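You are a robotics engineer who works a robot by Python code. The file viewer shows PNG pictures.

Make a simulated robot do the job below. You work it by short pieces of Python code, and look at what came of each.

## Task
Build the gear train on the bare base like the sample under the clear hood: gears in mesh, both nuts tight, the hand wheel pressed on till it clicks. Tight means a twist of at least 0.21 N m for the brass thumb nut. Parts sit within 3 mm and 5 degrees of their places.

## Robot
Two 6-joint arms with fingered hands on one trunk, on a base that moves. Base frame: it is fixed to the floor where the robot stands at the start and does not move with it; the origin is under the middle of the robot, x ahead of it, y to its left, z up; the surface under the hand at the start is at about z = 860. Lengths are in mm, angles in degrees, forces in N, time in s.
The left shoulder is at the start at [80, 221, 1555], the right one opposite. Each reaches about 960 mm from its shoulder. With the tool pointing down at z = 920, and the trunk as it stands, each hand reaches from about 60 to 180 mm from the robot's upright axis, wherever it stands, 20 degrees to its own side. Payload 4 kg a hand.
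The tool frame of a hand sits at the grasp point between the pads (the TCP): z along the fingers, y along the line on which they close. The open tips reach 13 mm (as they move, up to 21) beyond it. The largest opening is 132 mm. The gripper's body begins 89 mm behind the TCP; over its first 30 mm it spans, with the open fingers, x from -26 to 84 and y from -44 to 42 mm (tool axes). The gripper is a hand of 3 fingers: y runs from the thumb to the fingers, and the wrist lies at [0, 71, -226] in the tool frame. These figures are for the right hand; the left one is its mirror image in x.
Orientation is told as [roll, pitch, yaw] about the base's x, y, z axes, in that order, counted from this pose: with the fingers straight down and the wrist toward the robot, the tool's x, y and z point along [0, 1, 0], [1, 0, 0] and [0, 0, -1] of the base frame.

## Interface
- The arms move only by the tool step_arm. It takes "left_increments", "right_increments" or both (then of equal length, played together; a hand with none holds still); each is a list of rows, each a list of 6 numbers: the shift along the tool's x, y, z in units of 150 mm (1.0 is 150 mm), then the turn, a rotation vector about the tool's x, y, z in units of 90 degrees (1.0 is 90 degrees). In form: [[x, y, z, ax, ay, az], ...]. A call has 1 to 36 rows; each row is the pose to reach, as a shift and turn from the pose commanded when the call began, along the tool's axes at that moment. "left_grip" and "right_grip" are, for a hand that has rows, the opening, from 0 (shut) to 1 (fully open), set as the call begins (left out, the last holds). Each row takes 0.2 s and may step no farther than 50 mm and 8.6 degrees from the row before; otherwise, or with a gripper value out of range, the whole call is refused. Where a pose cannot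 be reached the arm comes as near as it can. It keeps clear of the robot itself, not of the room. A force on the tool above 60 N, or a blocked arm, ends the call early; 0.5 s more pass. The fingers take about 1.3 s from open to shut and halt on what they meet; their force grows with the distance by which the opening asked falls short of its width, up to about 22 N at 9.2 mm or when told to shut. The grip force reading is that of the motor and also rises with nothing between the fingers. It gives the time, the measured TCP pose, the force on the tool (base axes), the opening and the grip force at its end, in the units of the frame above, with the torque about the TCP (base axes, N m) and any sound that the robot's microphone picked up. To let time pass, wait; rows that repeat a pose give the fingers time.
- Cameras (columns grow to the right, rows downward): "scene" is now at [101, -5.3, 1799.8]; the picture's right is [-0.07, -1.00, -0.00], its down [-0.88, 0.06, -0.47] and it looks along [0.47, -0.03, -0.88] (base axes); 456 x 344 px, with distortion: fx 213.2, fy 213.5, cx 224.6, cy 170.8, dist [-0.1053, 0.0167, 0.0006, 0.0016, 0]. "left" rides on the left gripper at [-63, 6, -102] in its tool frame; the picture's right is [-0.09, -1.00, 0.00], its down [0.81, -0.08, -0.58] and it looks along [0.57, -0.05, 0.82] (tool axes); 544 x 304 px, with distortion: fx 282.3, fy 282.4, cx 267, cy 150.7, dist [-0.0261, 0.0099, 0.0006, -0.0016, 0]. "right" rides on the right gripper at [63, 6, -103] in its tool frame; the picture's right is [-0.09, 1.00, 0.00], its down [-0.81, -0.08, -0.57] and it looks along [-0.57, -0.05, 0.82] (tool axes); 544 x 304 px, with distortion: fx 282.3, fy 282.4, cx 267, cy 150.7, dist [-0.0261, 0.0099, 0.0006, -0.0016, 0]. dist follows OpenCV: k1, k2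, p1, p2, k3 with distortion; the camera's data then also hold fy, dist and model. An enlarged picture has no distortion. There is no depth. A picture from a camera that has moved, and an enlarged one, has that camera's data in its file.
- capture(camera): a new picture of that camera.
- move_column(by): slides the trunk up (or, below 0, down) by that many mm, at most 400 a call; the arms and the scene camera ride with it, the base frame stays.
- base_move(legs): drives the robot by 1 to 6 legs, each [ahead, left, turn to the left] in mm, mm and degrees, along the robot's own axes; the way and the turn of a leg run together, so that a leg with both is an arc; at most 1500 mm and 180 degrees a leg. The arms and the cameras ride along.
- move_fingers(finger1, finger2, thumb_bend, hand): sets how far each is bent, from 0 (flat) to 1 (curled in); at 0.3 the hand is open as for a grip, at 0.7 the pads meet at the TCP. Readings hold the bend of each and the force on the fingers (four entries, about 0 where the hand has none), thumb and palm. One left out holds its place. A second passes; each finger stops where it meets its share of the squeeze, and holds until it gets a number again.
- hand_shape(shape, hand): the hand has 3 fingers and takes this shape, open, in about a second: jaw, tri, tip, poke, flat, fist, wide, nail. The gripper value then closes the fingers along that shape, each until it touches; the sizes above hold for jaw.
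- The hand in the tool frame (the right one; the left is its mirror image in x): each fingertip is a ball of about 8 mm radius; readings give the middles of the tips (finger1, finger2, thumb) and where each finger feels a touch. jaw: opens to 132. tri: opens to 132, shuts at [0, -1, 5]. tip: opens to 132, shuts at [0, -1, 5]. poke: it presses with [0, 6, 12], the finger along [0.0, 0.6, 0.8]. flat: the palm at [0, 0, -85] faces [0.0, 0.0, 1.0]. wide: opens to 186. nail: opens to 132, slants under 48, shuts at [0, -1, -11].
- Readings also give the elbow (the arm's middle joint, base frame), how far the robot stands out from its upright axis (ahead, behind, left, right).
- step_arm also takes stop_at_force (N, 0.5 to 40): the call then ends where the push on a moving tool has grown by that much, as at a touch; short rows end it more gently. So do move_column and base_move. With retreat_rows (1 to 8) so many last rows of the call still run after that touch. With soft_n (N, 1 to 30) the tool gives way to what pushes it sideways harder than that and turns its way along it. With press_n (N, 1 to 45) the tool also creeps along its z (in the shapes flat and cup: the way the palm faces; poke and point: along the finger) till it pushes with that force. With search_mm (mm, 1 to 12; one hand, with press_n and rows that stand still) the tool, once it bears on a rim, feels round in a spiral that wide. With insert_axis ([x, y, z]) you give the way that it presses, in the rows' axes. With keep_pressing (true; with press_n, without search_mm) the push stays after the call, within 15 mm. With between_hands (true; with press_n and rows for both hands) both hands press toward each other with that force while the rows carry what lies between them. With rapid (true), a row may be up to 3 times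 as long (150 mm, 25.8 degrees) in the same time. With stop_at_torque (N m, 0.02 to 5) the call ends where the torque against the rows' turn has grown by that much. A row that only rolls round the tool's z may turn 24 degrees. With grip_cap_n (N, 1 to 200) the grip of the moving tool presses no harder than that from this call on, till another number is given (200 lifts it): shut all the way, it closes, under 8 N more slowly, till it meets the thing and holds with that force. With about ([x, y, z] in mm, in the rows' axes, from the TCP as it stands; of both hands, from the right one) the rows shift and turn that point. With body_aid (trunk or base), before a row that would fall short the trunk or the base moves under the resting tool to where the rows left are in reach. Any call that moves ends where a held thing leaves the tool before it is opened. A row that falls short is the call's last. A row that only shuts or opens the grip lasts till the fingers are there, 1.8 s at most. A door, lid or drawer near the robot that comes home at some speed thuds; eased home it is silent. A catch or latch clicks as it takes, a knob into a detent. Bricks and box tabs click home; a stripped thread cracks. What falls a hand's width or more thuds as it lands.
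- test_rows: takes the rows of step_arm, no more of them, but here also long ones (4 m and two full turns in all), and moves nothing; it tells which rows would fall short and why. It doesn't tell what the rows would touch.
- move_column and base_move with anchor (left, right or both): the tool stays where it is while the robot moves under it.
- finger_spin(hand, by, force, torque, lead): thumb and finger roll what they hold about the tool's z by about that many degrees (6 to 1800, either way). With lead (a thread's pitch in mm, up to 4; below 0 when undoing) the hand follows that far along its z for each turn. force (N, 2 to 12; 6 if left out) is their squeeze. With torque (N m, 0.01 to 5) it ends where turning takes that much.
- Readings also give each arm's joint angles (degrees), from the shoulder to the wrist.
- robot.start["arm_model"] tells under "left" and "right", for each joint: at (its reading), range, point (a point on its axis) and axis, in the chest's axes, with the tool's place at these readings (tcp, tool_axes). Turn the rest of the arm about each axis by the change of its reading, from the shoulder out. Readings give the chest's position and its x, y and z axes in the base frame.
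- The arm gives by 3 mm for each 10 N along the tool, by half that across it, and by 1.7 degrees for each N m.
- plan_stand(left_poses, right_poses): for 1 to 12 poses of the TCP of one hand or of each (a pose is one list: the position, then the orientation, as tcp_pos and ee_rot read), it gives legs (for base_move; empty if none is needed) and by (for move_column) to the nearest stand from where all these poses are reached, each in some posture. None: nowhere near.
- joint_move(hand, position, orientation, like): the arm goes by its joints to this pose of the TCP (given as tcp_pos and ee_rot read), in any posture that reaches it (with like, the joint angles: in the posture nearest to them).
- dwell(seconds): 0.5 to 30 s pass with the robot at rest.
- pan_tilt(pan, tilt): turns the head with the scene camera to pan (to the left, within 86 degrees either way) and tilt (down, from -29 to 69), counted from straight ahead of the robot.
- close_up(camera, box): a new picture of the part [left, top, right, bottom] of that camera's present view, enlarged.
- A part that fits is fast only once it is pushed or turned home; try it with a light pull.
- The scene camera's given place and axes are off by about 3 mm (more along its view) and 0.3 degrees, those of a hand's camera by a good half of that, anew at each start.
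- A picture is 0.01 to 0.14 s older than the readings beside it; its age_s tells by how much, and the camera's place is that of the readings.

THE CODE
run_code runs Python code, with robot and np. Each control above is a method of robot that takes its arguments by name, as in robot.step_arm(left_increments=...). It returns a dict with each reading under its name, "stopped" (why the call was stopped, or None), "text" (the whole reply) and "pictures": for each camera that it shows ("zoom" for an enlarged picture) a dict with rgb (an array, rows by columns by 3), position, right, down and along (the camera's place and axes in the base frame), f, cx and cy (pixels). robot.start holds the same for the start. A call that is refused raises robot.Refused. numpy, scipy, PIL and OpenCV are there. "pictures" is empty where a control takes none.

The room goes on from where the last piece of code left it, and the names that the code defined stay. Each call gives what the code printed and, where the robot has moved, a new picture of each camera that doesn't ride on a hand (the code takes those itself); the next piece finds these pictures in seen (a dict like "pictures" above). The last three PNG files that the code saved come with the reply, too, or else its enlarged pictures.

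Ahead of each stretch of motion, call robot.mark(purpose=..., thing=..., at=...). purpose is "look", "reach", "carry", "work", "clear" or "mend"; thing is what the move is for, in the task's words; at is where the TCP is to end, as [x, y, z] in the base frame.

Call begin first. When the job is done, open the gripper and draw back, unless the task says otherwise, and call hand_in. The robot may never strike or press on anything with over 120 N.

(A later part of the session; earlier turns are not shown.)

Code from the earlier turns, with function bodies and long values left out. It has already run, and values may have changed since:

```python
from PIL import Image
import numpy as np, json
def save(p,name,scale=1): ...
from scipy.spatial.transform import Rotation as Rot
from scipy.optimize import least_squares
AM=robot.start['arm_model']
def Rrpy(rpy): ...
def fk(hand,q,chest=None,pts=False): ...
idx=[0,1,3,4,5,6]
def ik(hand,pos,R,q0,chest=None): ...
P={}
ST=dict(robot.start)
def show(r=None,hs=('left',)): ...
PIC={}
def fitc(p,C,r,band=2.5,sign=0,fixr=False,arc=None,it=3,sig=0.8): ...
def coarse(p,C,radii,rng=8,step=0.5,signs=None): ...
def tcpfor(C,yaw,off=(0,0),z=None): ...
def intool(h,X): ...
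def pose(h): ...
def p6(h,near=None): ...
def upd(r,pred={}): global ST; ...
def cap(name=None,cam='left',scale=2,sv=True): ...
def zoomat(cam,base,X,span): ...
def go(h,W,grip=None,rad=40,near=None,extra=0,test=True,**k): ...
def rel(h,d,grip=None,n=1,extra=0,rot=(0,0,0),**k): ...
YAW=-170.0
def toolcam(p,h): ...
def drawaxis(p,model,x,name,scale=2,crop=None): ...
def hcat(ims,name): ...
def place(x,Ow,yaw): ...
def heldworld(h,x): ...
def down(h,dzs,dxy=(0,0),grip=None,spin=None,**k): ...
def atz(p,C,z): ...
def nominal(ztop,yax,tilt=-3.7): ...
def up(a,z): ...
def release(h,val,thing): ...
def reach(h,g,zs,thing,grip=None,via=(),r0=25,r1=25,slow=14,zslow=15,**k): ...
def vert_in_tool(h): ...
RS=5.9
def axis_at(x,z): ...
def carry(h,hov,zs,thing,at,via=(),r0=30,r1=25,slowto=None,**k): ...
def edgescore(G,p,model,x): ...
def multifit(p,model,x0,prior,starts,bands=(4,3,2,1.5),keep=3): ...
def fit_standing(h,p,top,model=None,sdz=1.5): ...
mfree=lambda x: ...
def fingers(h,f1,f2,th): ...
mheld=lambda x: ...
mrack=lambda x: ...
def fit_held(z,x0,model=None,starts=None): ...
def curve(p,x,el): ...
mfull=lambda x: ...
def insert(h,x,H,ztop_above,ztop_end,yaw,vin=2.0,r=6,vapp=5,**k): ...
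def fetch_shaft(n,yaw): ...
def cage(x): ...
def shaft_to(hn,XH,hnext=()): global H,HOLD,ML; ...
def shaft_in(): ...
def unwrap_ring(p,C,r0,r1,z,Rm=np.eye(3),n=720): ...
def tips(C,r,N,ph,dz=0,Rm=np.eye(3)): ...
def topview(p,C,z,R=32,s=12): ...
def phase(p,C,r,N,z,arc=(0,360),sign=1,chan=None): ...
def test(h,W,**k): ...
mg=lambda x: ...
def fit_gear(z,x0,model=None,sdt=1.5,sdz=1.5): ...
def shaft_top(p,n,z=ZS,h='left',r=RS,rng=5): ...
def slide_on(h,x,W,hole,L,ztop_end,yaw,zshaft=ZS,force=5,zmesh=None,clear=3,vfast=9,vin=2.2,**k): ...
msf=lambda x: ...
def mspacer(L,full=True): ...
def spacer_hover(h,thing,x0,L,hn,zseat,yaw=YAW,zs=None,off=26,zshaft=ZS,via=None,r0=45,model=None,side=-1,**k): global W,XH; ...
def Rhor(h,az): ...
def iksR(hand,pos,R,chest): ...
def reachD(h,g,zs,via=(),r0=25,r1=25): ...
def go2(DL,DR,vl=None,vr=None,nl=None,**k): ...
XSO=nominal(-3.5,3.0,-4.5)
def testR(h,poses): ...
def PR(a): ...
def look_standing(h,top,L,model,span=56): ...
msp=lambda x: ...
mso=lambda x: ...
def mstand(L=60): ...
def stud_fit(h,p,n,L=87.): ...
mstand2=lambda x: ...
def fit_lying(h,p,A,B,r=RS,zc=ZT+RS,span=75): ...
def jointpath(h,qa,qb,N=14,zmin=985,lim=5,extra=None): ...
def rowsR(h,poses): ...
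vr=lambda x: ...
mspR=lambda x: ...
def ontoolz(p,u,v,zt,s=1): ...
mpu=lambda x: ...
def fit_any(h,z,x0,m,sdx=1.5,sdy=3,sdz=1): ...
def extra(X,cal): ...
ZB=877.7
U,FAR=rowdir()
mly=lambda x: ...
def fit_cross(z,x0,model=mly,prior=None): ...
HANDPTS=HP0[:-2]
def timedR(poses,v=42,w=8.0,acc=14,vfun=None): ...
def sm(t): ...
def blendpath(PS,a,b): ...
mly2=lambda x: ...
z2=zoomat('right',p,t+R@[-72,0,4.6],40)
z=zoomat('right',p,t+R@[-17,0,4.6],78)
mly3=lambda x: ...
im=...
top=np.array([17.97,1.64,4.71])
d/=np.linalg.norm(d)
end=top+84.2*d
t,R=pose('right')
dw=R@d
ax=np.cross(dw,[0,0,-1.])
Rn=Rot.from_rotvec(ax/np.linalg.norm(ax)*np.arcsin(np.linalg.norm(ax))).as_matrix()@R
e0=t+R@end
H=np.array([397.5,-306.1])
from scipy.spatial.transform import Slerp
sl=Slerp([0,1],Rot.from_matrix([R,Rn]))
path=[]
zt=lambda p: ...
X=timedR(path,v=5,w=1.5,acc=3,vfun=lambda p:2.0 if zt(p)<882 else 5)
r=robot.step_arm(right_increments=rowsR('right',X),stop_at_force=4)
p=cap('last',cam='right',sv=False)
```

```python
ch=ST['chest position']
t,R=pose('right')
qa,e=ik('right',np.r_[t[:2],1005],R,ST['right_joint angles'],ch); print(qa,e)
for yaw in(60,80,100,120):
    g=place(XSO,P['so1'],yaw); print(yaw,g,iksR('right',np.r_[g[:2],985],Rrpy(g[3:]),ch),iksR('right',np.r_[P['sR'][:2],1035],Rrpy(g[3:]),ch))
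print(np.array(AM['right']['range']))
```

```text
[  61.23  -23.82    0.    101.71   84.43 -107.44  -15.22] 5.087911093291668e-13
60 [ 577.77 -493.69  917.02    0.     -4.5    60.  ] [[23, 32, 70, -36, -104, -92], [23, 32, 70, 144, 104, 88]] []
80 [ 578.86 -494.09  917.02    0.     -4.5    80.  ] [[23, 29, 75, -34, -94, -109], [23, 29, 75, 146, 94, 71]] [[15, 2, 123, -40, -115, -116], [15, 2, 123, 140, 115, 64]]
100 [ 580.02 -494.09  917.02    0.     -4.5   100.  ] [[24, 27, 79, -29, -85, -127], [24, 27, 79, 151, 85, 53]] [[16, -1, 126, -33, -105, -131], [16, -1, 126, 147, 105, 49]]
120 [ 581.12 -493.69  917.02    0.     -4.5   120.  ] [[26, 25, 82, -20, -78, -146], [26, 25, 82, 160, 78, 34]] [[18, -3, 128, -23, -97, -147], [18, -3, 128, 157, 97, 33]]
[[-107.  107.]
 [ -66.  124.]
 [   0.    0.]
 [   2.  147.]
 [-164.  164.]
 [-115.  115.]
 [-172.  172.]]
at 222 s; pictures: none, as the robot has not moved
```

```python
def jointpath2(h,qa,qb,zfun,N=14,lim=5):
    rg=np.array(AM[h]['range'])[idx]; t=np.linspace(0,1,N)[1:-1,None]; B=np.stack([(3*t*(1-t)**2)[:,0],(3*t*t*(1-t))[:,0]],1)
    Q=lambda c,tt=t,BB=B:qa[idx]+(qb-qa)[idx]*tt+BB@c.reshape(2,6)
    def full(y): q=np.zeros(7); q[idx]=y; return q
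    def f(c):
        out=[c*0.03]; ps=[]
        for y in Q(c):
            p,R=fk(h,full(y),ch); X=p+HANDPTS@R.T; ps.append(p)
            out+=[np.maximum(0,zfun(X)-X[:,2])*0.5,np.maximum(0,rg[:,0]+lim-y),np.maximum(0,y-rg[:,1]+lim)]
        ps=np.array([fk(h,qa,ch)[0]]+ps+[fk(h,qb,ch)[0]]); out.append(np.diff(ps,2,axis=0).ravel()*0.25)
        return np.concatenate(out)
    s=least_squares(f,np.zeros(12),max_nfev=25)
    tt=np.linspace(0,1,120)[:,None]; BB=np.stack([(3*tt*(1-tt)**2)[:,0],(3*tt*tt*(1-tt))[:,0]],1)
    return [full(y) for y in Q(s.x,tt,BB)]
g=place(XSO,P['so1'],100); Rg=Rrpy(g[3:])
qa,e=ik('right',np.r_[t[:2],1012],R,ST['right_joint angles'],ch)
qb,e=ik('right',np.r_[g[:2],965],Rg,[24,27,0,79,-29,-85,-127],ch); print(qb,e)
QS=jointpath2('right',qa,qb,lambda X:985-40*sm((np.hypot(*(X[:,:2]-P['sR'][:2]).T)-60)/80))
PS=[fk('right',q,ch) for q in QS]
def merged(PS,za,zb,ra=30,rb=25,na=12,nb=12):
    """straight up from za into the path, and straight down out of it to zb"""
    n=len(PS); (pa,Ra),(pb,Rb)=PS[0],PS[-1]
    path=[(np.r_[pa[:2],z],Ra) for z in np.arange(za,pa[2]-ra-0.5,1.0)]
    for i,(p,R) in enumerate(PS):
        q=p.copy(); j=n-1-i
        q[2]-=ra*(1-np.sqrt(min(1,i/na)))**2+rb*(1-np.sqrt(min(1,j/nb)))**2; path.append((q,R))
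    return path+[(np.r_[pb[:2],z],Rb) for z in np.linspace(pb[2]-rb-0.5,zb,30)]
B=blendpath(PS,(np.r_[t[:2],1012],R),(np.r_[g[:2],965],Rg))
path=merged(B,t[2],g[2],ra=25,rb=22)
X=timedR(path,v=42,w=8,acc=12,vfun=lambda p:14 if p[2]<g[2]+15 else 42); print(len(X))
hp=np.array([[x,y,z] for x in(-28,0,28) for y in(-50,0,50) for z in(-138,-90,-45)]+[[x,y,z] for x in(-20,20) for y in(-34,0,34) for z in(-10,13)]+[[x,y,z] for x in(60,84) for y in(-25,35) for z in(-120,-89)]+[[0,71,-226]])
def clear(X,obs):
    for k,zt in obs.items():
        d=[np.min(np.hypot(np.hypot(*((p+hp@R.T)[:,:2]-P[k][:2]).T),np.maximum(0,(p+hp@R.T)[:,2]-zt))) for p,R in X]; print(k,round(min(d)),'row',int(np.argmin(d)),end=' | ')
    print()
clear(X,{'h4':948,'sR':965,'h5':948,'so1':921})
for p_,R_ in X: print(p_.round(0),R_[:,2].round(2),(p_+R_@[0,71,-226]).round(0),round((p_+hp@R_.T)[:,2].min()))
print(testR('right',X))
```

```text
[  24.21   26.28    0.     76.71  -28.98  -82.24 -125.58] 4.653289692098634e-13
30
h4 24 row 0 | sR 24 row 9 | h5 9 row 0 | so1 20 row 28 | 
[ 393. -306.  937.] [0.99 0.12 0.  ] [ 177. -404.  940.] 907
[ 393. -306.  954.] [0.99 0.12 0.  ] [ 177. -404.  957.] 924
[ 393. -306.  983.] [0.99 0.12 0.  ] [ 177. -404.  986.] 953
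[ 399. -312. 1009.] [ 0.99  0.15 -0.01] [ 187. -416. 1022.] 975
[ 408. -319. 1018.] [ 0.98  0.19 -0.03] [ 200. -430. 1044.] 979
[ 416. -327. 1022.] [ 0.97  0.23 -0.06] [ 213. -443. 1062.] 979
[ 424. -335. 1025.] [ 0.96  0.27 -0.09] [ 226. -454. 1079.] 980
[ 432. -342. 1027.] [ 0.95  0.3  -0.12] [ 240. -463. 1096.] 980
[ 439. -350. 1029.] [ 0.93  0.33 -0.15] [ 253. -472. 1112.] 982
[ 448. -358. 1031.] [ 0.91  0.36 -0.19] [ 268. -479. 1127.] 984
[ 456. -366. 1032.] [ 0.89  0.39 -0.23] [ 282. -484. 1142.] 987
[ 464. -374. 1033.] [ 0.87  0.42 -0.27] [ 297. -489. 1156.] 990
[ 473. -382. 1033.] [ 0.84  0.44 -0.32] [ 313. -493. 1168.] 992
[ 481. -390. 1032.] [ 0.81  0.46 -0.37] [ 329. -495. 1180.] 993
[ 490. -398. 1031.] [ 0.77  0.47 -0.43] [ 346. -497. 1191.] 993
[ 499. -406. 1029.] [ 0.73  0.48 -0.49] [ 363. -498. 1200.] 992
[ 507. -414. 1026.] [ 0.68  0.49 -0.55] [ 382. -498. 1208.] 989
[ 516. -422. 1021.] [ 0.63  0.48 -0.61] [ 400. -496. 1215.] 984
[ 524. -431. 1017.] [ 0.57  0.47 -0.67] [ 420. -494. 1220.] 980
[ 532. -439. 1011.] [ 0.51  0.45 -0.73] [ 439. -491. 1223.] 975
[ 540. -447. 1005.] [ 0.44  0.42 -0.79] [ 459. -487. 1224.] 971
[ 547. -455.  999.] [ 0.37  0.38 -0.85] [ 479. -482. 1224.] 967
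[ 554. -464.  992.] [ 0.3   0.34 -0.89] [ 498. -476. 1222.] 963
[ 560. -471.  985.] [ 0.22  0.29 -0.93] [ 517. -469. 1218.] 959
[ 567. -479.  978.] [ 0.14  0.23 -0.96] [ 535. -461. 1213.] 955
[ 573. -486.  970.] [ 0.07  0.16 -0.98] [ 552. -453. 1203.] 950
[ 578. -492.  957.] [ 0.01  0.1  -0.99] [ 566. -445. 1189.] 941
[ 580. -494.  937.] [-0.01  0.08 -1.  ] [ 571. -442. 1168.] 921
[ 580. -494.  923.] [-0.01  0.08 -1.  ] [ 571. -442. 1154.] 907
[ 580. -494.  917.] [-0.01  0.08 -1.  ] [ 571. -442. 1148.] 901
every row is in reach
at 222 s; pictures: scene
```

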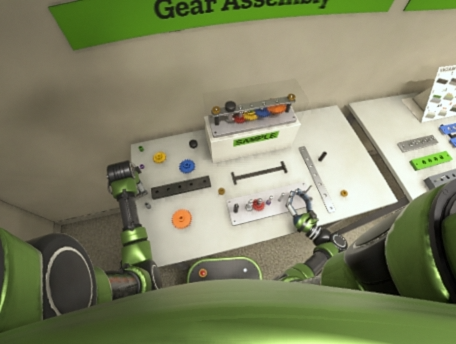

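```python
release('right',0.26,'plain shaft')
robot.mark(purpose='reach',thing='standoff',at=[float(v) for v in g[:3]])
r=robot.step_arm(right_increments=rowsR('right',X)); upd(r,{'right':X[-1] if not r['stopped'] else None}); show(hs=('right',))
x,im=look_standing('right',P['so1'],60.3,mso,span=70); im.save('t.png'); save(PIC['last'],'a.png',2)
```

```text
t 230.4 stopped: None
right pos [580.6, -493.1, 915.6] rot [-0.2, -4.7, 99.8] F [0.2, 1.0, 0.5] T [-0.04, 0.01, -0.05] w 33.3 gf 0.1 ff [0.0, 0.0, 0.0, 0.0, 0.0, 0.0] tips [[11.8, 25.5, 4.7], [-12.6, 25.5, 5.2], [0.4, -26.0, 4.7]] q [24.4, 24.7, 0.0, 71.2, -29.4, -76.0, -122.0]
{"right joints allow a turn about the tool's z of": [90.0, -40.0]}
right [-0.87  3.28 -3.62  0.13 -4.72 61.07] [0.21 0.04 0.31 0.17 0.09 0.64] 0.76 [ 0.83  0.5  -1.17]
at 230 s; pictures: scene, t.png, a.png
```

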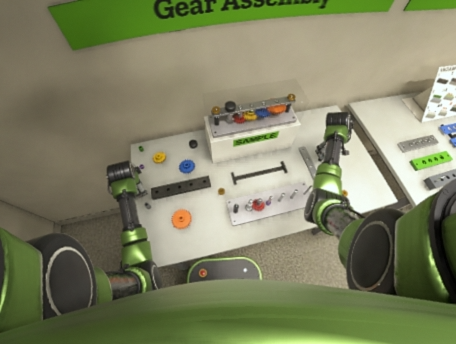

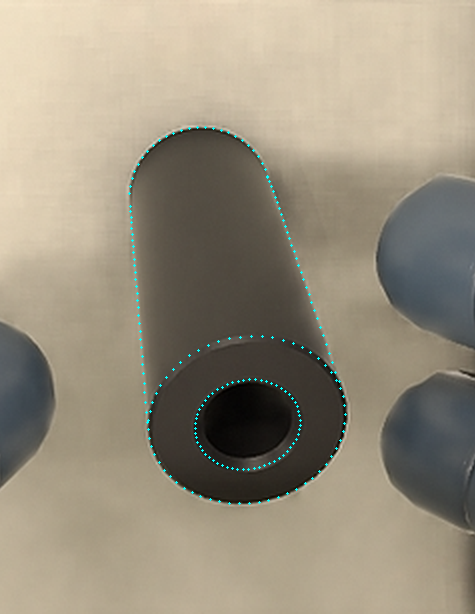

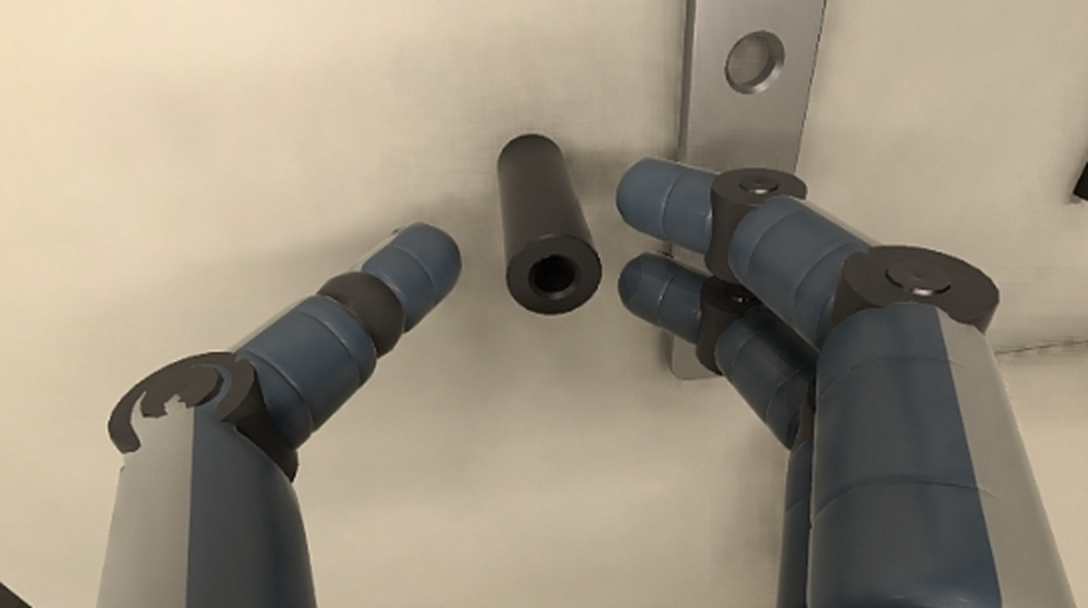

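```python
rel('right',[-0.85,-0.3,0],grip=0,grip_cap_n=8,extra=1); show(hs=('right',))
hov=place(XSO,np.r_[P['sR'][:2],964.8+60.3+10]+18*FAR,100)
v=hov.copy(); v[:3]+=45*FAR+30*U
carry('right',hov,975,'standoff',place(XSO,np.r_[P['sR'][:2],ZB+60.3],100),via=[v],r0=45,r1=30); show(hs=('right',))
p=cap('last',cam='right',sv=False); save(p,'a.png',2)
W,im=stud_fit('right',p,'sR'); t,R=pose('right'); z=zoomat('right',p,t+R@[0,2,25],70)
XH,sd,q=multifit(toolcam(z,'right'),mstand2,XSO,lambda x:[(x[3]-XSO[3])/2,(x[4]-XSO[4])/3,(x[2]-XSO[2])/1],[(a,b,0,d,c) for a in np.arange(-1.5,1.6,.75) for b in np.arange(-2,2.1,.5) for c in(-3,-1.5,0,1.5,3) for d in(-2,0,2)])
print(XH,sd,q); hcat([im,drawaxis(toolcam(z,'right'),mstand2,XH,None,2,80)],'t.png')
```

```text
t 232.1 stopped: None
right pos [580.1, -494.6, 915.1] rot [-0.1, -4.8, 99.8] F [0.0, -0.5, 0.6] T [0.0, 0.01, 0.02] w 12.0 gf 7.9 ff [4.3, 3.1, 0.0, 0.1, 6.9, 0.0] tips [[11.9, 14.6, 5.1], [-11.7, 12.5, 3.9], [-0.8, -13.0, 3.3]] q [24.4, 24.9, 0.0, 70.9, -29.4, -75.9, -121.9]
{'right_touch': [[6.7, 10.8, 5.0], [-5.4, 10.7, 4.1], [1.2, -5.9, 3.7]], "right joints allow a turn about the tool's z of": [90.0, -40.0]}
t 234.7 stopped: None
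right pos [426.4, -363.8, 1031.4] rot [0.1, -4.4, 100.1] F [1.0, 0.1, 0.2] T [0.03, -0.04, -0.02] w 11.7 gf 7.8 ff [4.6, 3.4, 0.1, 0.0, 6.8, 0.0] tips [[11.9, 14.6, 5.1], [-12.1, 12.9, 4.9], [-0.8, -13.0, 3.3]] q [15.1, 0.6, 0.0, 123.8, -33.1, -104.8, -129.5]
{'right_touch': [[7.2, 11.0, 5.3], [-6.2, 9.7, 4.2], [0.7, -6.2, 4.1]], "right joints allow a turn about the tool's z of": [20.0, -50.0]}
stud [ 407.7  -365.08  964.84] [ 0.38 -0.26  0.14] [87.14  3.96  3.15] [0.13 0.04 0.49 0.05 0.04 0.46 0.03 0.03] 0.9090909090909091
[-1.11  5.11 -2.11  0.89 -5.84] [0.22 0.05 0.35 0.15 0.09] 0.8279569892473119
at 235 s; pictures: scene, a.png, t.png
```

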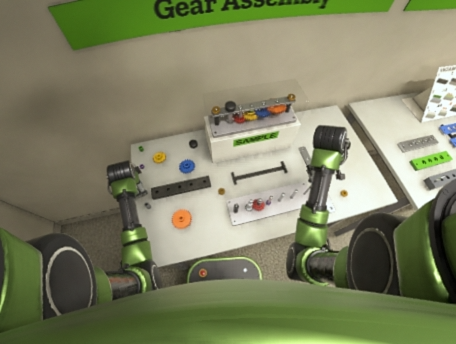

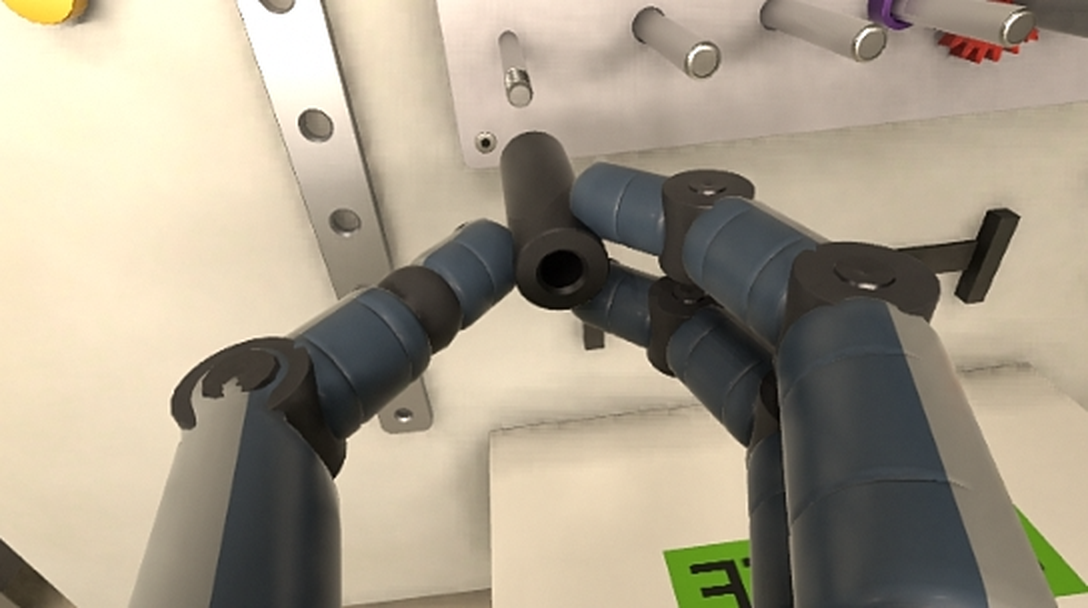

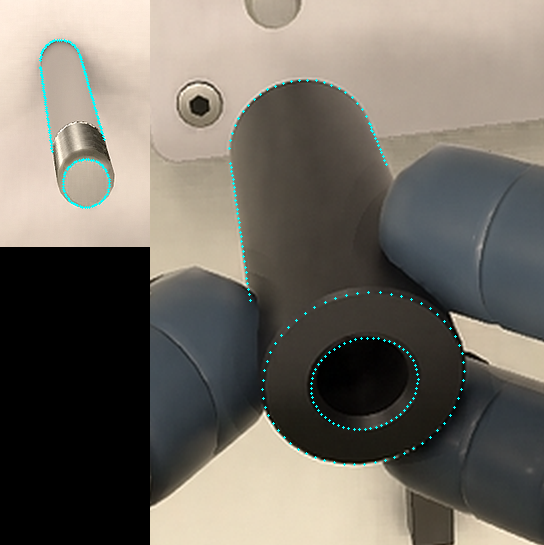

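```python
r=slide_on('right',XH,W,W,60.3,ZB+60.3-1.0,100,zshaft=964.8,force=4); show(hs=('right',))
print('top now',heldworld('right',XH)[0])
p=cap('last',cam='right',sv=False); save(p,'a.png',2)
```

```text
STOPPED stopped in row 16 (right hand): the force on the tool changed by as much as was asked; the commanded pose now lies on the row's line, as far along as the tool got
t 239.8 stopped: stopped in row 16 (right hand): the force on the tool changed by as much as was asked; the commanded pose now lies on the row's line, as far along as the tool got
right pos [408.6, -369.6, 955.0] rot [-1.1, -5.8, 100.2] F [1.0, 2.8, -1.2] T [-0.02, -0.03, -0.01] w 10.1 gf 8.2 ff [5.6, 5.1, 0.1, 0.1, 6.4, 0.0] tips [[11.9, 14.6, 5.1], [-12.1, 12.9, 4.9], [-0.8, -13.0, 3.3]] q [18.1, -6.2, 0.0, 117.4, -29.2, -92.1, -124.0]
{'right_touch': [[6.7, 10.5, 5.3], [-5.7, 11.1, 5.0], [0.7, -4.5, 5.5]], "right joints allow a turn about the tool's z of": [30.0, -40.0], 'stopped in row 16 (right hand)': "the force on the tool changed by as much as was asked; the commanded pose now lies on the row's line, as far along as the tool got"}
top now [ 408.79 -364.62  957.64]
at 240 s; pictures: scene, a.png
```

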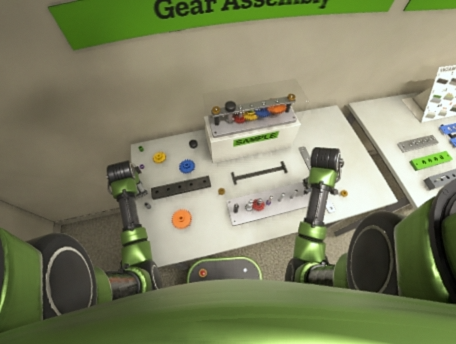

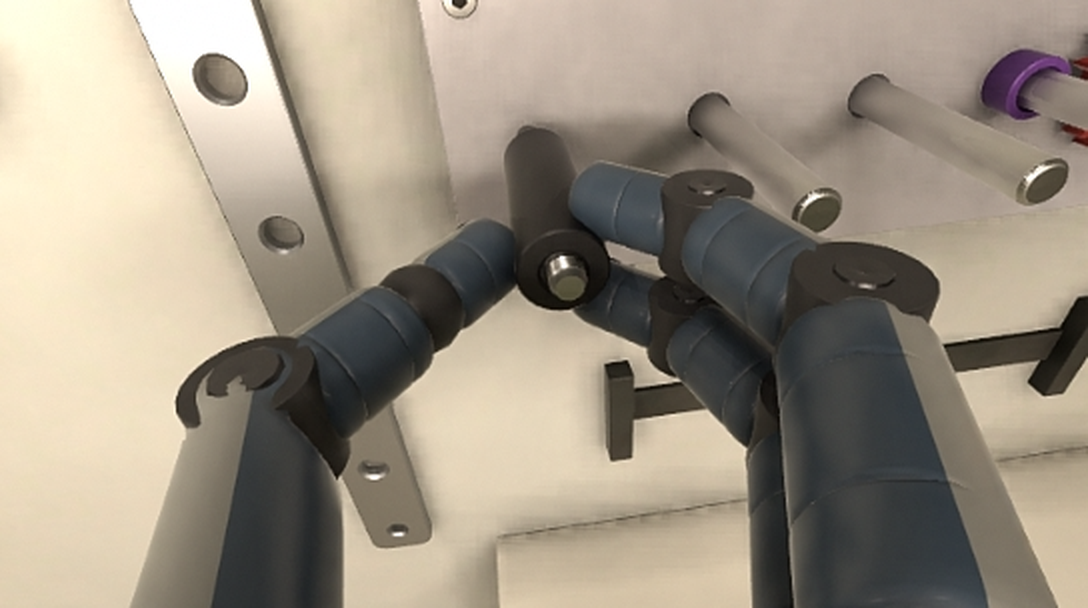

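```python
r=down('right',[4,9,14,17,19,20.5],dxy=(0.3,1.0),stop_at_force=5); show(hs=('right',))
print('top now',heldworld('right',XH)[0])
p=cap('last',cam='right',sv=False); save(p,'a.png',2)
```

```text
t 241.4 stopped: None
right pos [407.3, -369.0, 934.9] rot [-1.1, -5.8, 100.2] F [2.4, 0.2, 0.5] T [-0.01, -0.04, -0.02] w 10.1 gf 8.1 ff [5.4, 5.0, 0.1, 0.1, 7.2, 0.1] tips [[11.9, 14.6, 5.1], [-12.1, 12.9, 4.9], [-0.8, -13.0, 3.3]] q [18.0, -7.0, 0.0, 114.9, -29.3, -89.2, -122.3]
{'right_touch': [[6.8, 10.9, 5.4], [-6.2, 10.6, 4.7], [0.7, -6.4, 5.0]], "right joints allow a turn about the tool's z of": [40.0, -40.0]}
top now [ 408.37 -363.72  937.09]
at 241 s; pictures: scene, a.png
```

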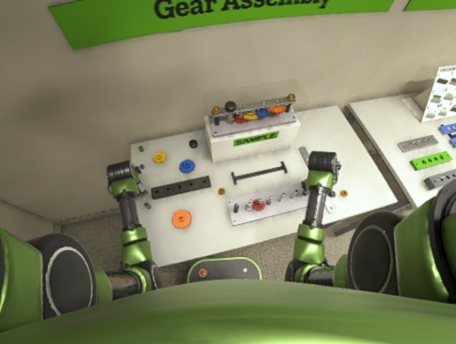

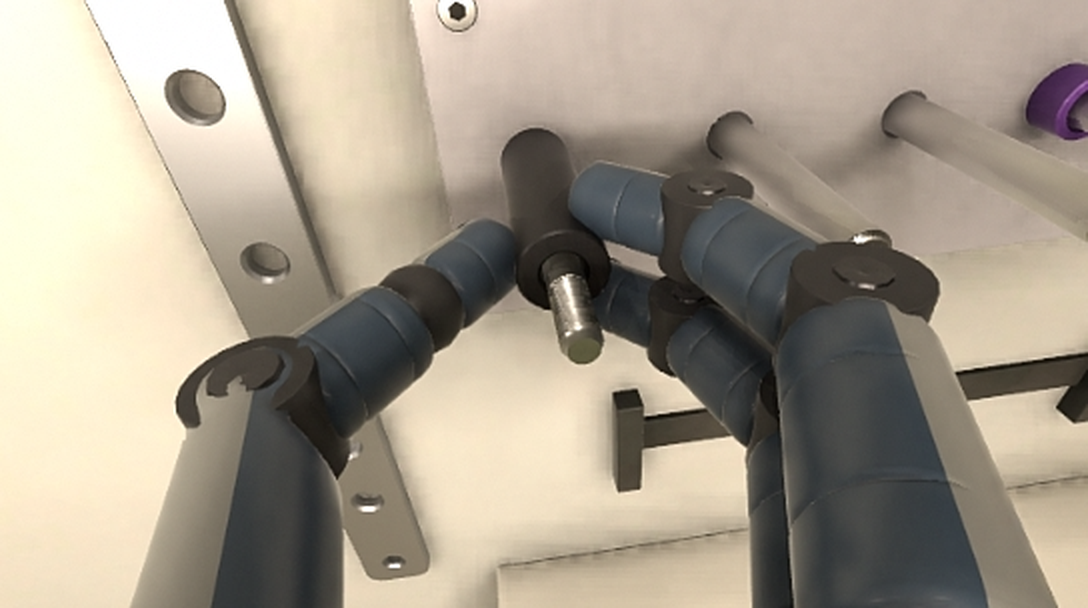

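```python
release('right',0.24,'standoff')
a=p6('right',100); pk=np.array([418,-610,1000,0,0,110.])
robot.mark(purpose='clear',thing='standoff',at=[418.,-610.,1000.])
go('right',[up(a,1000),pk],rad=[(18,45)]); show(hs=('right','left'))
x,im=look_standing('left',P['greenB'],23.6,msp); im.save('t.png'); save(PIC['last'],'a.png',2)
```

```text
t 245.5 stopped: None
right pos [417.5, -610.6, 998.7] rot [0.3, -0.2, 110.0] F [-0.2, -0.8, 0.4] T [-0.01, 0.0, 0.0] w 30.9 gf 0.1 ff [0.0, 0.0, 0.1, 0.1, 0.1, 0.1] tips [[12.7, 24.3, 5.3], [-12.2, 24.0, 4.9], [-0.5, -25.8, 4.5]] q [45.9, 13.3, 0.0, 101.2, -15.6, -77.7, -157.8]
left pos [479.8, 336.4, 882.0] rot [0.4, -4.7, -155.9] F [0.2, 0.7, 0.4] T [0.03, 0.0, -0.01] w 33.0 gf 0.1 ff [0.1, 0.0, 0.1, 0.0, 0.0, 0.1] tips [[-11.5, 22.7, 5.0], [12.0, 25.3, 5.1], [0.1, -24.7, 3.8]] q [15.4, -3.0, 0.0, 101.8, -5.2, -63.8, -170.2]
{"right joints allow a turn about the tool's z of": [70.0, -10.0]}
left [-0.97  4.58 -0.94 -0.55 -4.65 23.2 ] [0.18 0.03 0.29 0.19 0.16 0.39] 0.83 [-0.32  0.34 -0.32]
at 246 s; pictures: scene, t.png, a.png
```

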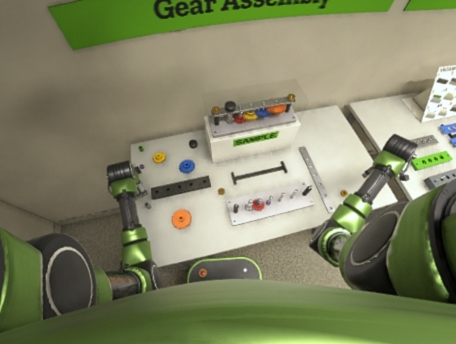

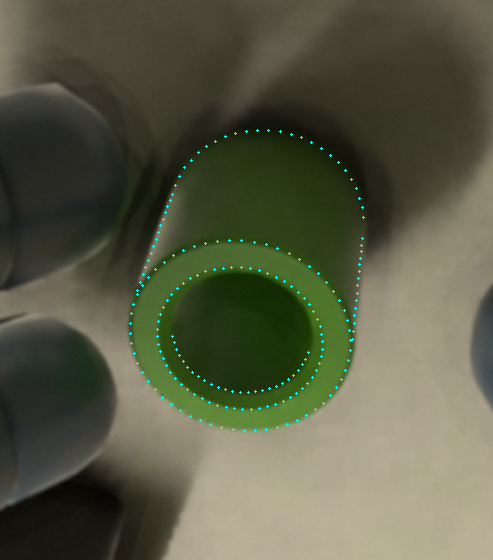

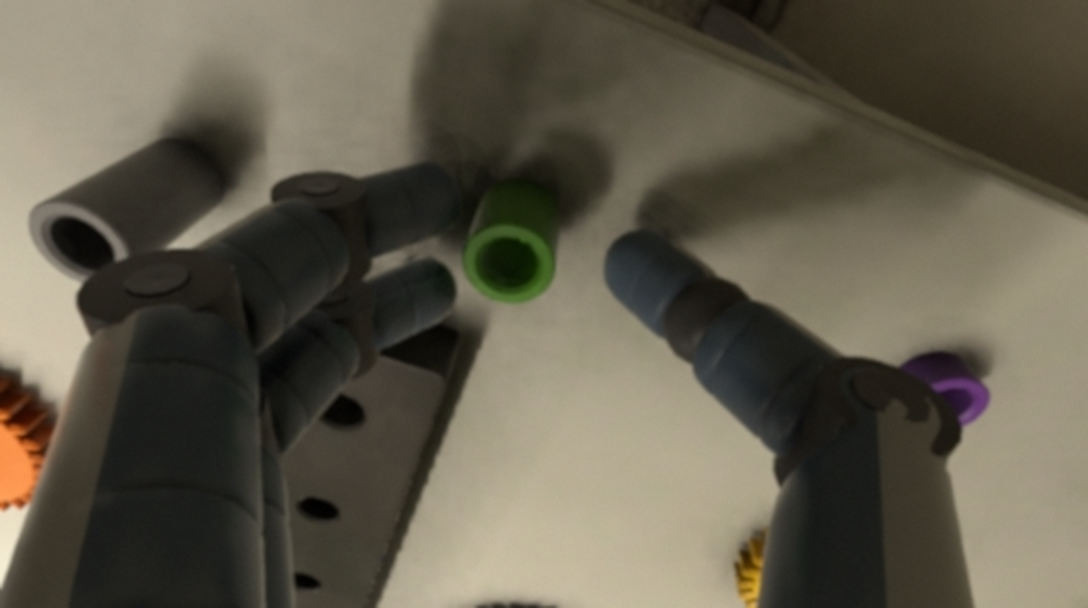

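```python
robot.mark(purpose='reach',thing='green spacer',at=[float(v) for v in pose('left')[0]])
rel('left',[-0.95,1.2,0],grip=0,grip_cap_n=8,extra=1); show()
x0=nominal(-1,3.0,-4.6); print(x0)
spacer_hover('left','green spacer',x0,23.6,'h4',ZB); save(PIC['last'],'a.png',2)
```

```text
t 247.4 stopped: None
left pos [476.4, 337.7, 881.2] rot [0.4, -4.7, -155.9] F [0.3, 0.1, 0.1] T [-0.04, 0.06, 0.01] w 13.3 gf 6.7 ff [2.6, 2.3, 0.0, 0.0, 4.7, 0.0] tips [[-11.9, 13.9, 5.0], [12.8, 10.7, 5.0], [0.1, -14.5, 2.2]] q [15.7, -3.2, 0.0, 101.9, -5.1, -63.6, -170.5]
{'left_touch': [[-7.0, 9.5, 3.7], [5.5, 7.6, 4.8], [-0.5, -8.2, 3.4]], "left joints allow a turn about the tool's z of": [0.0, -100.0]}
[ 0.    3.44 -1.    0.   -4.6 ]
t 251.9 stopped: None
left pos [366.1, -255.8, 980.0] rot [0.0, -4.8, -170.0] F [0.0, 0.1, 0.6] T [0.0, 0.0, -0.01] w 11.3 gf 7.7 ff [5.0, 3.6, 0.1, 0.0, 6.5, 0.0] tips [[-11.8, 13.4, 4.7], [12.6, 9.7, 5.2], [-0.3, -14.6, 2.4]] q [-64.3, 25.7, 0.0, 80.2, -34.0, -94.1, -111.8]
{'left_touch': [[-7.3, 8.5, 4.9], [6.8, 8.2, 5.1], [-1.5, -8.1, 4.3]], "left joints allow a turn about the tool's z of": [60.0, -40.0]}
top h4 [ 387.5  -251.58  948.1 ] [ 0.17 -0.26  0.1 ] q 0.65
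[-1.48  1.9  -1.52 -0.21 -3.55] [0.15 0.04 0.25 0.25 0.24] 0.9704142011834319
at 252 s; pictures: scene, t.png, a.png
```

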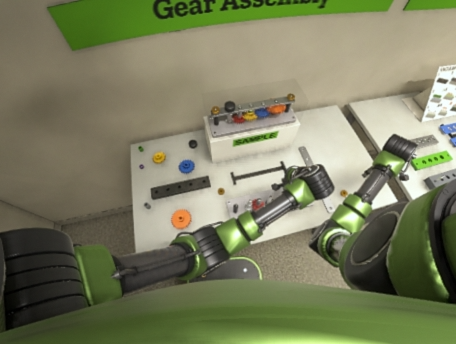

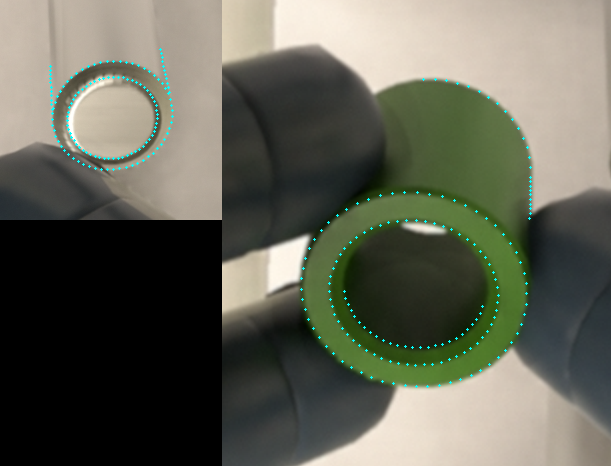

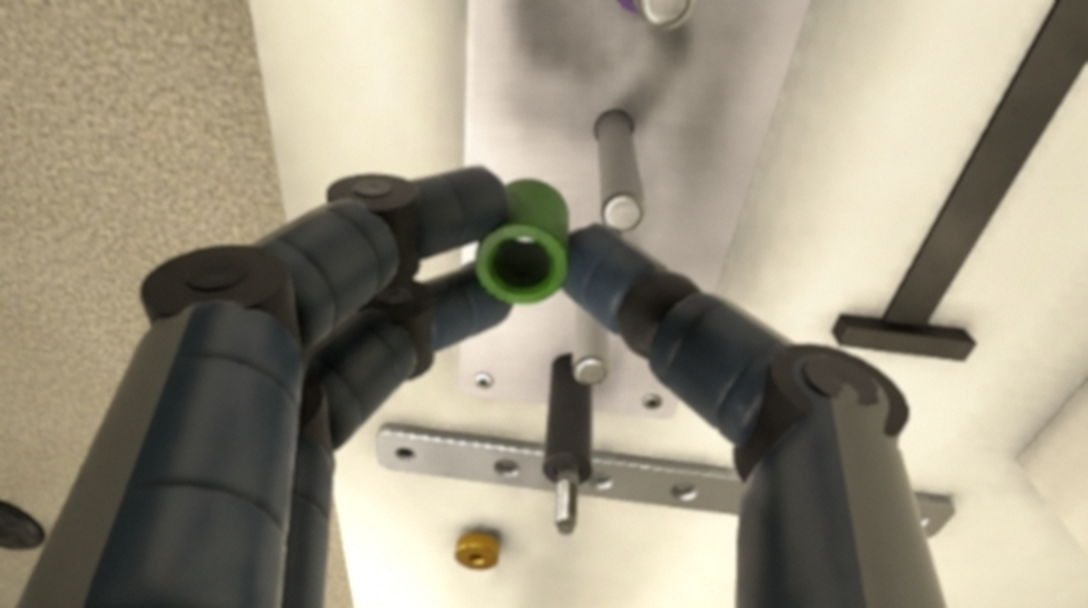

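```python
r=slide_on('left',XH,W,P['h4'],23.6,ZB+23.6-0.7,YAW,force=5); show()
print('top now',heldworld('left',XH)[0])
p=cap('last',cam='left',sv=False); save(p,'a.png',2)
```

```text
t 257.1 stopped: None
left pos [389.2, -252.2, 900.7] rot [0.1, -3.6, -170.0] F [-0.7, -0.4, 1.4] T [0.0, 0.04, -0.01] w 10.7 gf 5.7 ff [4.5, 3.0, 0.0, 0.0, 4.4, 0.0] tips [[-11.8, 13.4, 4.7], [11.9, 11.6, 5.1], [-0.8, -15.0, 3.6]] q [-62.3, 25.9, 0.0, 66.4, -35.0, -81.2, -105.5]
{'left_touch': [[-7.9, 8.8, 5.1], [6.1, 8.4, 5.2], [-1.3, -7.9, 3.9]], "left joints allow a turn about the tool's z of": [60.0, -80.0]}
top now [ 387.29 -251.24  901.52]
at 257 s; pictures: scene, a.png
```

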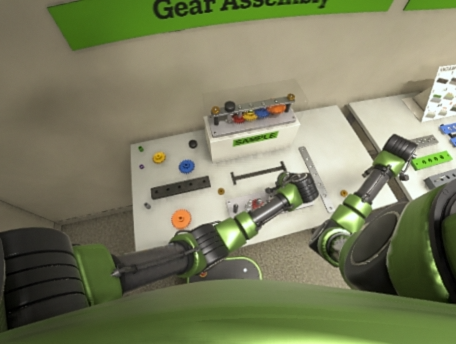

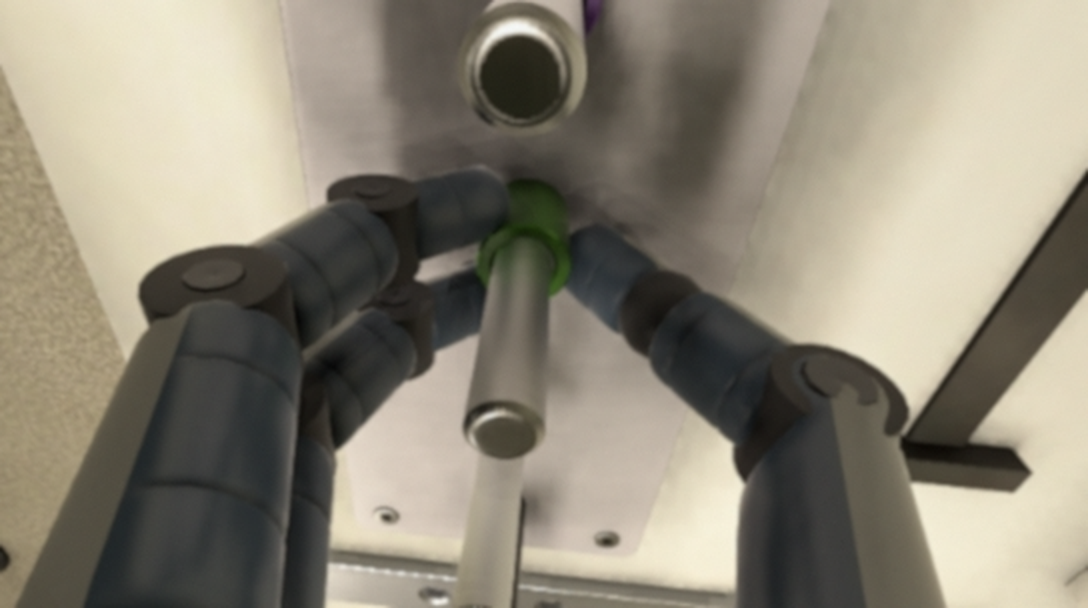

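```python
s=cap('sc',cam='scene',sv=False)
ims=[]
for n in['yellow','blue','orange']:
    print(n,P[n]); z=zoomat('scene',s,P[n],100); PIC['z'+n]=z; ims.append(Image.fromarray(np.asarray(z['rgb'],np.uint8)))
hcat(ims,'t.png')
```

```text
yellow [638.79 271.49 883.49]
blue [581.58 138.94 883.49]
orange [337.3 157.5 883.3]
at 257 s; pictures: t.png
```

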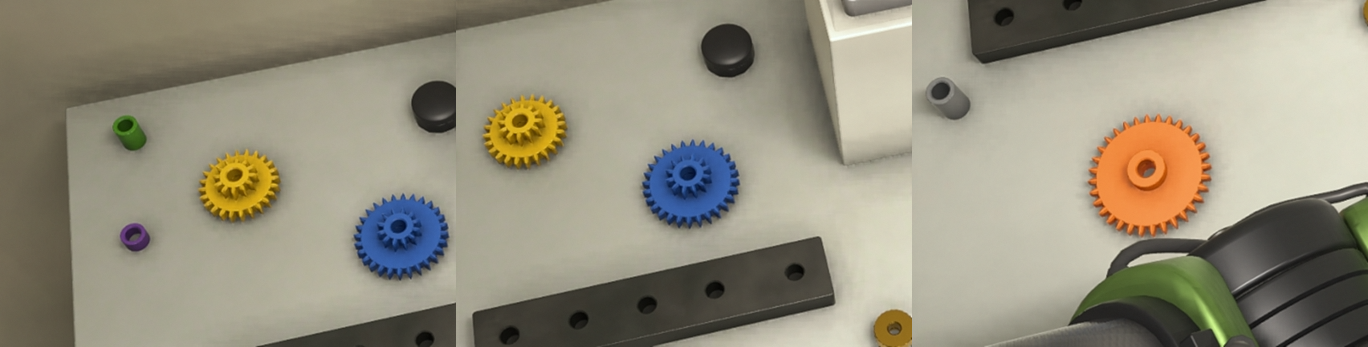

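```python
ims=[]
for n,Rr in[('yellow',36),('blue',41),('orange',46)]:
    z=zoomat('scene',s,P[n],60); PIC['z'+n]=z
    C,r_,q=fitc(z,coarse(z,P[n],[6.5],5),6.5,band=1.0); print(n,C,r_,q)
    ims.append(topview(z,C,883.5,R=Rr,s=6)); PIC['C'+n]=C
    if n!='orange':
        print(' pinion',[np.round(phase(z,C,r,12,883.0),2) for r in(13,14,15,16)])
    N={'yellow':24,'blue':28,'orange':32}[n]
    print(' wheel',[np.round(phase(z,C,N*1.25+d,N,871.5,chan=(1,0,-1) if n!='blue' else(-1,0,1),arc=(-100,100)),2) for d in(-1,0,1)])
hcat(ims,'t.png')
```

```text
yellow [639.14 271.21 883.49] 6.133181678155655 0.6777777777777778
 pinion [array([29.94, 43.94]), array([29.74, 43.74]), array([29.71, 35.93]), array([29.74, 23.77])]
 wheel [array([ 7.03, 21.64]), array([ 6.99, 21.64]), array([ 6.92, 18.48])]
blue [582.37 138.68 883.49] 6.194883045205438 0.7777777777777778
 pinion [array([17.58, 37.09]), array([17.48, 36.48]), array([17.49, 29.33]), array([17.73, 19.25])]
 wheel [array([10.84, 17.91]), array([10.79, 17.69]), array([10.75, 15.01])]
orange [338.24 157.01 883.3 ] 6.414176454745447 0.8
 wheel [array([ 3.85, 32.38]), array([ 3.82, 32.24]), array([ 3.79, 27.34])]
at 257 s; pictures: t.png
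```

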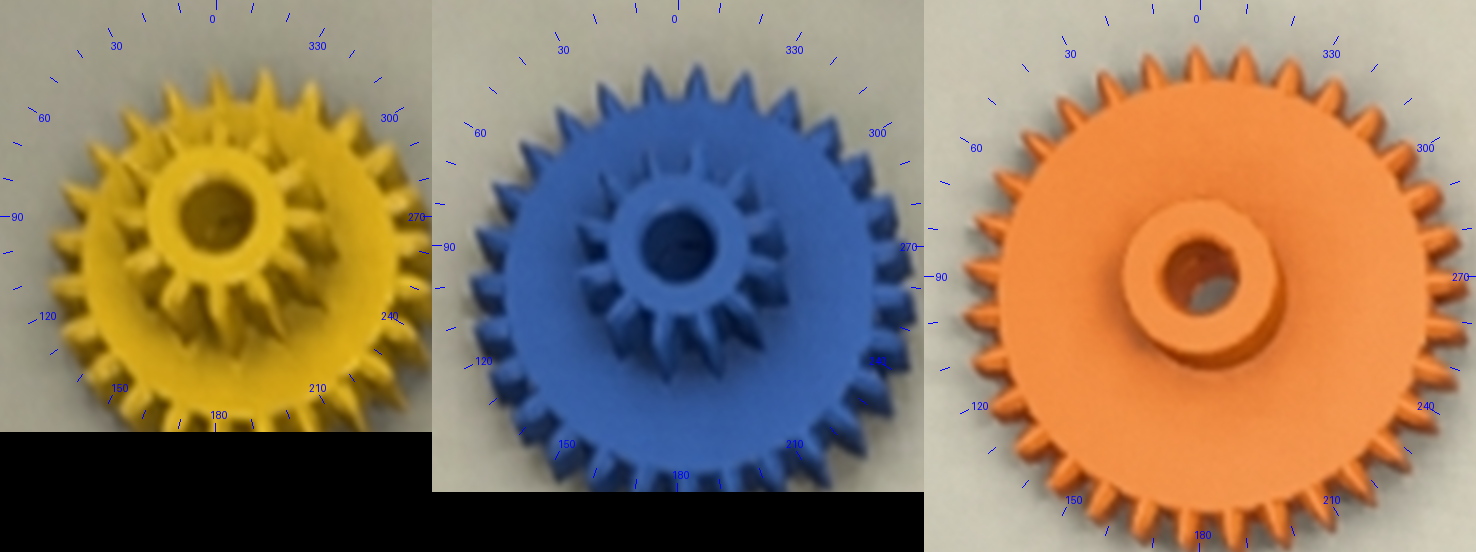

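```python
P['yellow']=np.array([638.95,271.35,883.5]); P['blue']=np.array([582.0,138.8,883.5]); P['orange']=np.array([337.8,157.2,883.3])
release('left',0.24,'green spacer')
g=tcpfor(P['yellow'],-135.3,(0.2,0.8),887.5)
via=[[420,-60,1000,0,0,-160]]
reach('left',g,(1000,935),'yellow gear',grip=0.38,via=via,r0=25); show()
p=cap('last',cam='left',sv=False); t,R=pose('left'); z=zoomat('left',p,t+R@[0,0,8],70)
mgN=lambda rr:(lambda x:[('ring',0,7.03,0,354),('ring',1.17,5.95,-80,80),('ring',0,11.65,0,354),('ring',11.42,rr,130,240)])
mgy=mgN(26.68)
a_,b_=vert_in_tool('left'); O=intool('left',P['yellow'])
x,sd,q=fit_gear(z,np.r_[O,a_,b_],mgy,sdt=.2,sdz=1); print(x,sd,q,O)
drawaxis(toolcam(z,'left'),mgy,x,'t.png',2); save(p,'a.png',2)
```

```text
t 262.9 stopped: None
left pos [640.6, 272.3, 886.5] rot [0.2, 0.2, -135.3] F [-0.4, -0.1, -0.2] T [0.01, 0.04, -0.02] w 50.1 gf 0.0 ff [0.0, 0.1, 0.0, 0.0, 0.1, 0.0] tips [[-11.4, 33.1, 4.8], [11.8, 32.2, 5.2], [0.2, -34.7, 4.0]] q [0.4, 19.7, 0.0, 73.0, -29.8, -64.6, -129.4]
{"left joints allow a turn about the tool's z of": [30.0, -110.0]}
[ 0.2   1.    3.5  -0.22  0.16] [0.18 0.05 0.3  0.19 0.2 ] 0.7716049382716049 [0.14 1.68 2.72]
at 263 s; pictures: scene, t.png, a.png
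```

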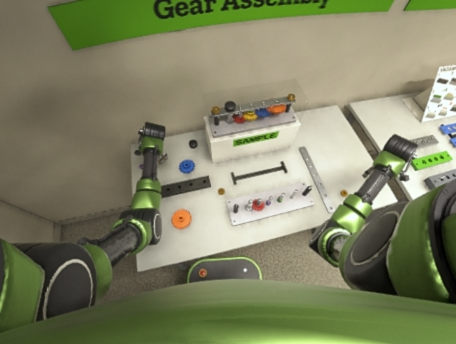

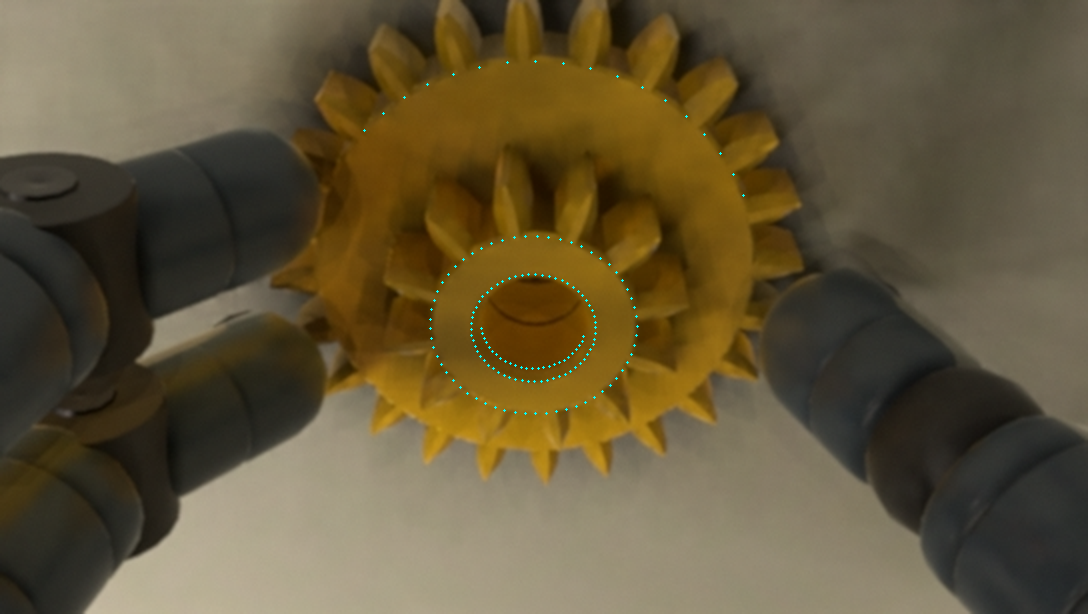

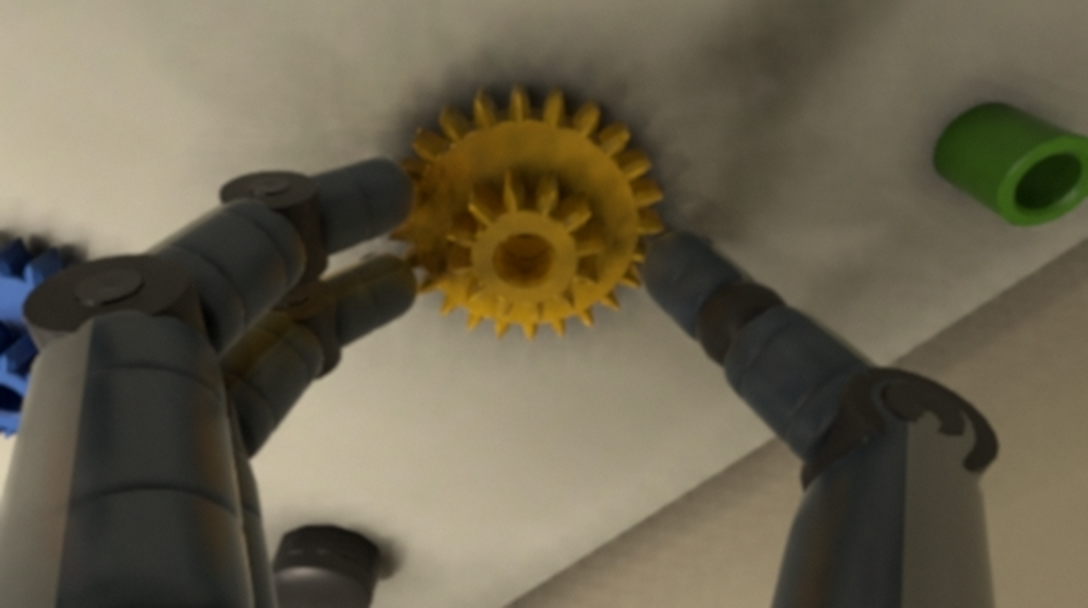

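```python
pz=toolcam(z,'left'); print('pinion',[np.round(phase(pz,x,r,12,x[2]+0.8,arc=(110,250)),1) for r in(13,14,15)])
rel('left',[0,0.2,0.4],grip=0,grip_cap_n=10,extra=1); show()
robot.mark(purpose='carry',thing='yellow gear',at=[378.,-203.,916.])
down('left',[-2,-6,-12]); show()
p=cap('last',cam='left',sv=False); t,R=pose('left'); z=zoomat('left',p,t+R@[0,0,8],70)
XG,sd,q=fit_gear(z,np.array([0.2,0.8,3.1,0,0]),mgy,sdt=3,sdz=1.5); print(XG,sd,q)
drawaxis(toolcam(z,'left'),mgy,XG,'t.png',2)
```

```text
pinion [array([13.5, 34.2]), array([13.7, 34.6]), array([13.8, 32.2])]
t 264.3 stopped: None
left pos [638.8, 273.9, 886.3] rot [0.2, 0.2, -135.3] F [0.5, 0.1, -0.1] T [0.01, -0.02, 0.0] w 31.8 gf 8.1 ff [1.9, 0.1, 0.0, 0.0, 2.3, 0.0] tips [[-12.3, 21.6, 5.2], [12.3, 24.6, 5.1], [0.2, -20.5, 3.3]] q [0.4, 19.7, 0.0, 72.9, -29.8, -64.5, -129.4]
{'left_touch': [[-10.0, 16.9, 3.4], None, [0.2, -15.5, 4.9]], "left joints allow a turn about the tool's z of": [30.0, -110.0]}
t 265.4 stopped: None
left pos [639.2, 273.5, 897.8] rot [0.2, 0.3, -135.3] F [-0.4, -0.8, -0.4] T [0.0, -0.03, 0.01] w 27.8 gf 7.3 ff [4.3, 1.7, 0.1, 0.0, 6.1, 0.1] tips [[-12.3, 21.6, 5.2], [12.3, 23.4, 4.0], [-0.6, -20.1, 4.6]] q [0.4, 19.5, 0.0, 75.2, -29.3, -66.3, -130.5]
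{'left_touch': [[-10.5, 17.3, 4.9], [8.6, 17.3, 3.4], [-0.9, -13.9, 3.9]], "left joints allow a turn about the tool's z of": [30.0, -160.0]}
[ 0.64  2.58  3.3  -0.63  0.27] [0.16 0.05 0.28 0.59 0.81] 0.8888888888888888
at 265 s; pictures: scene, t.png
```

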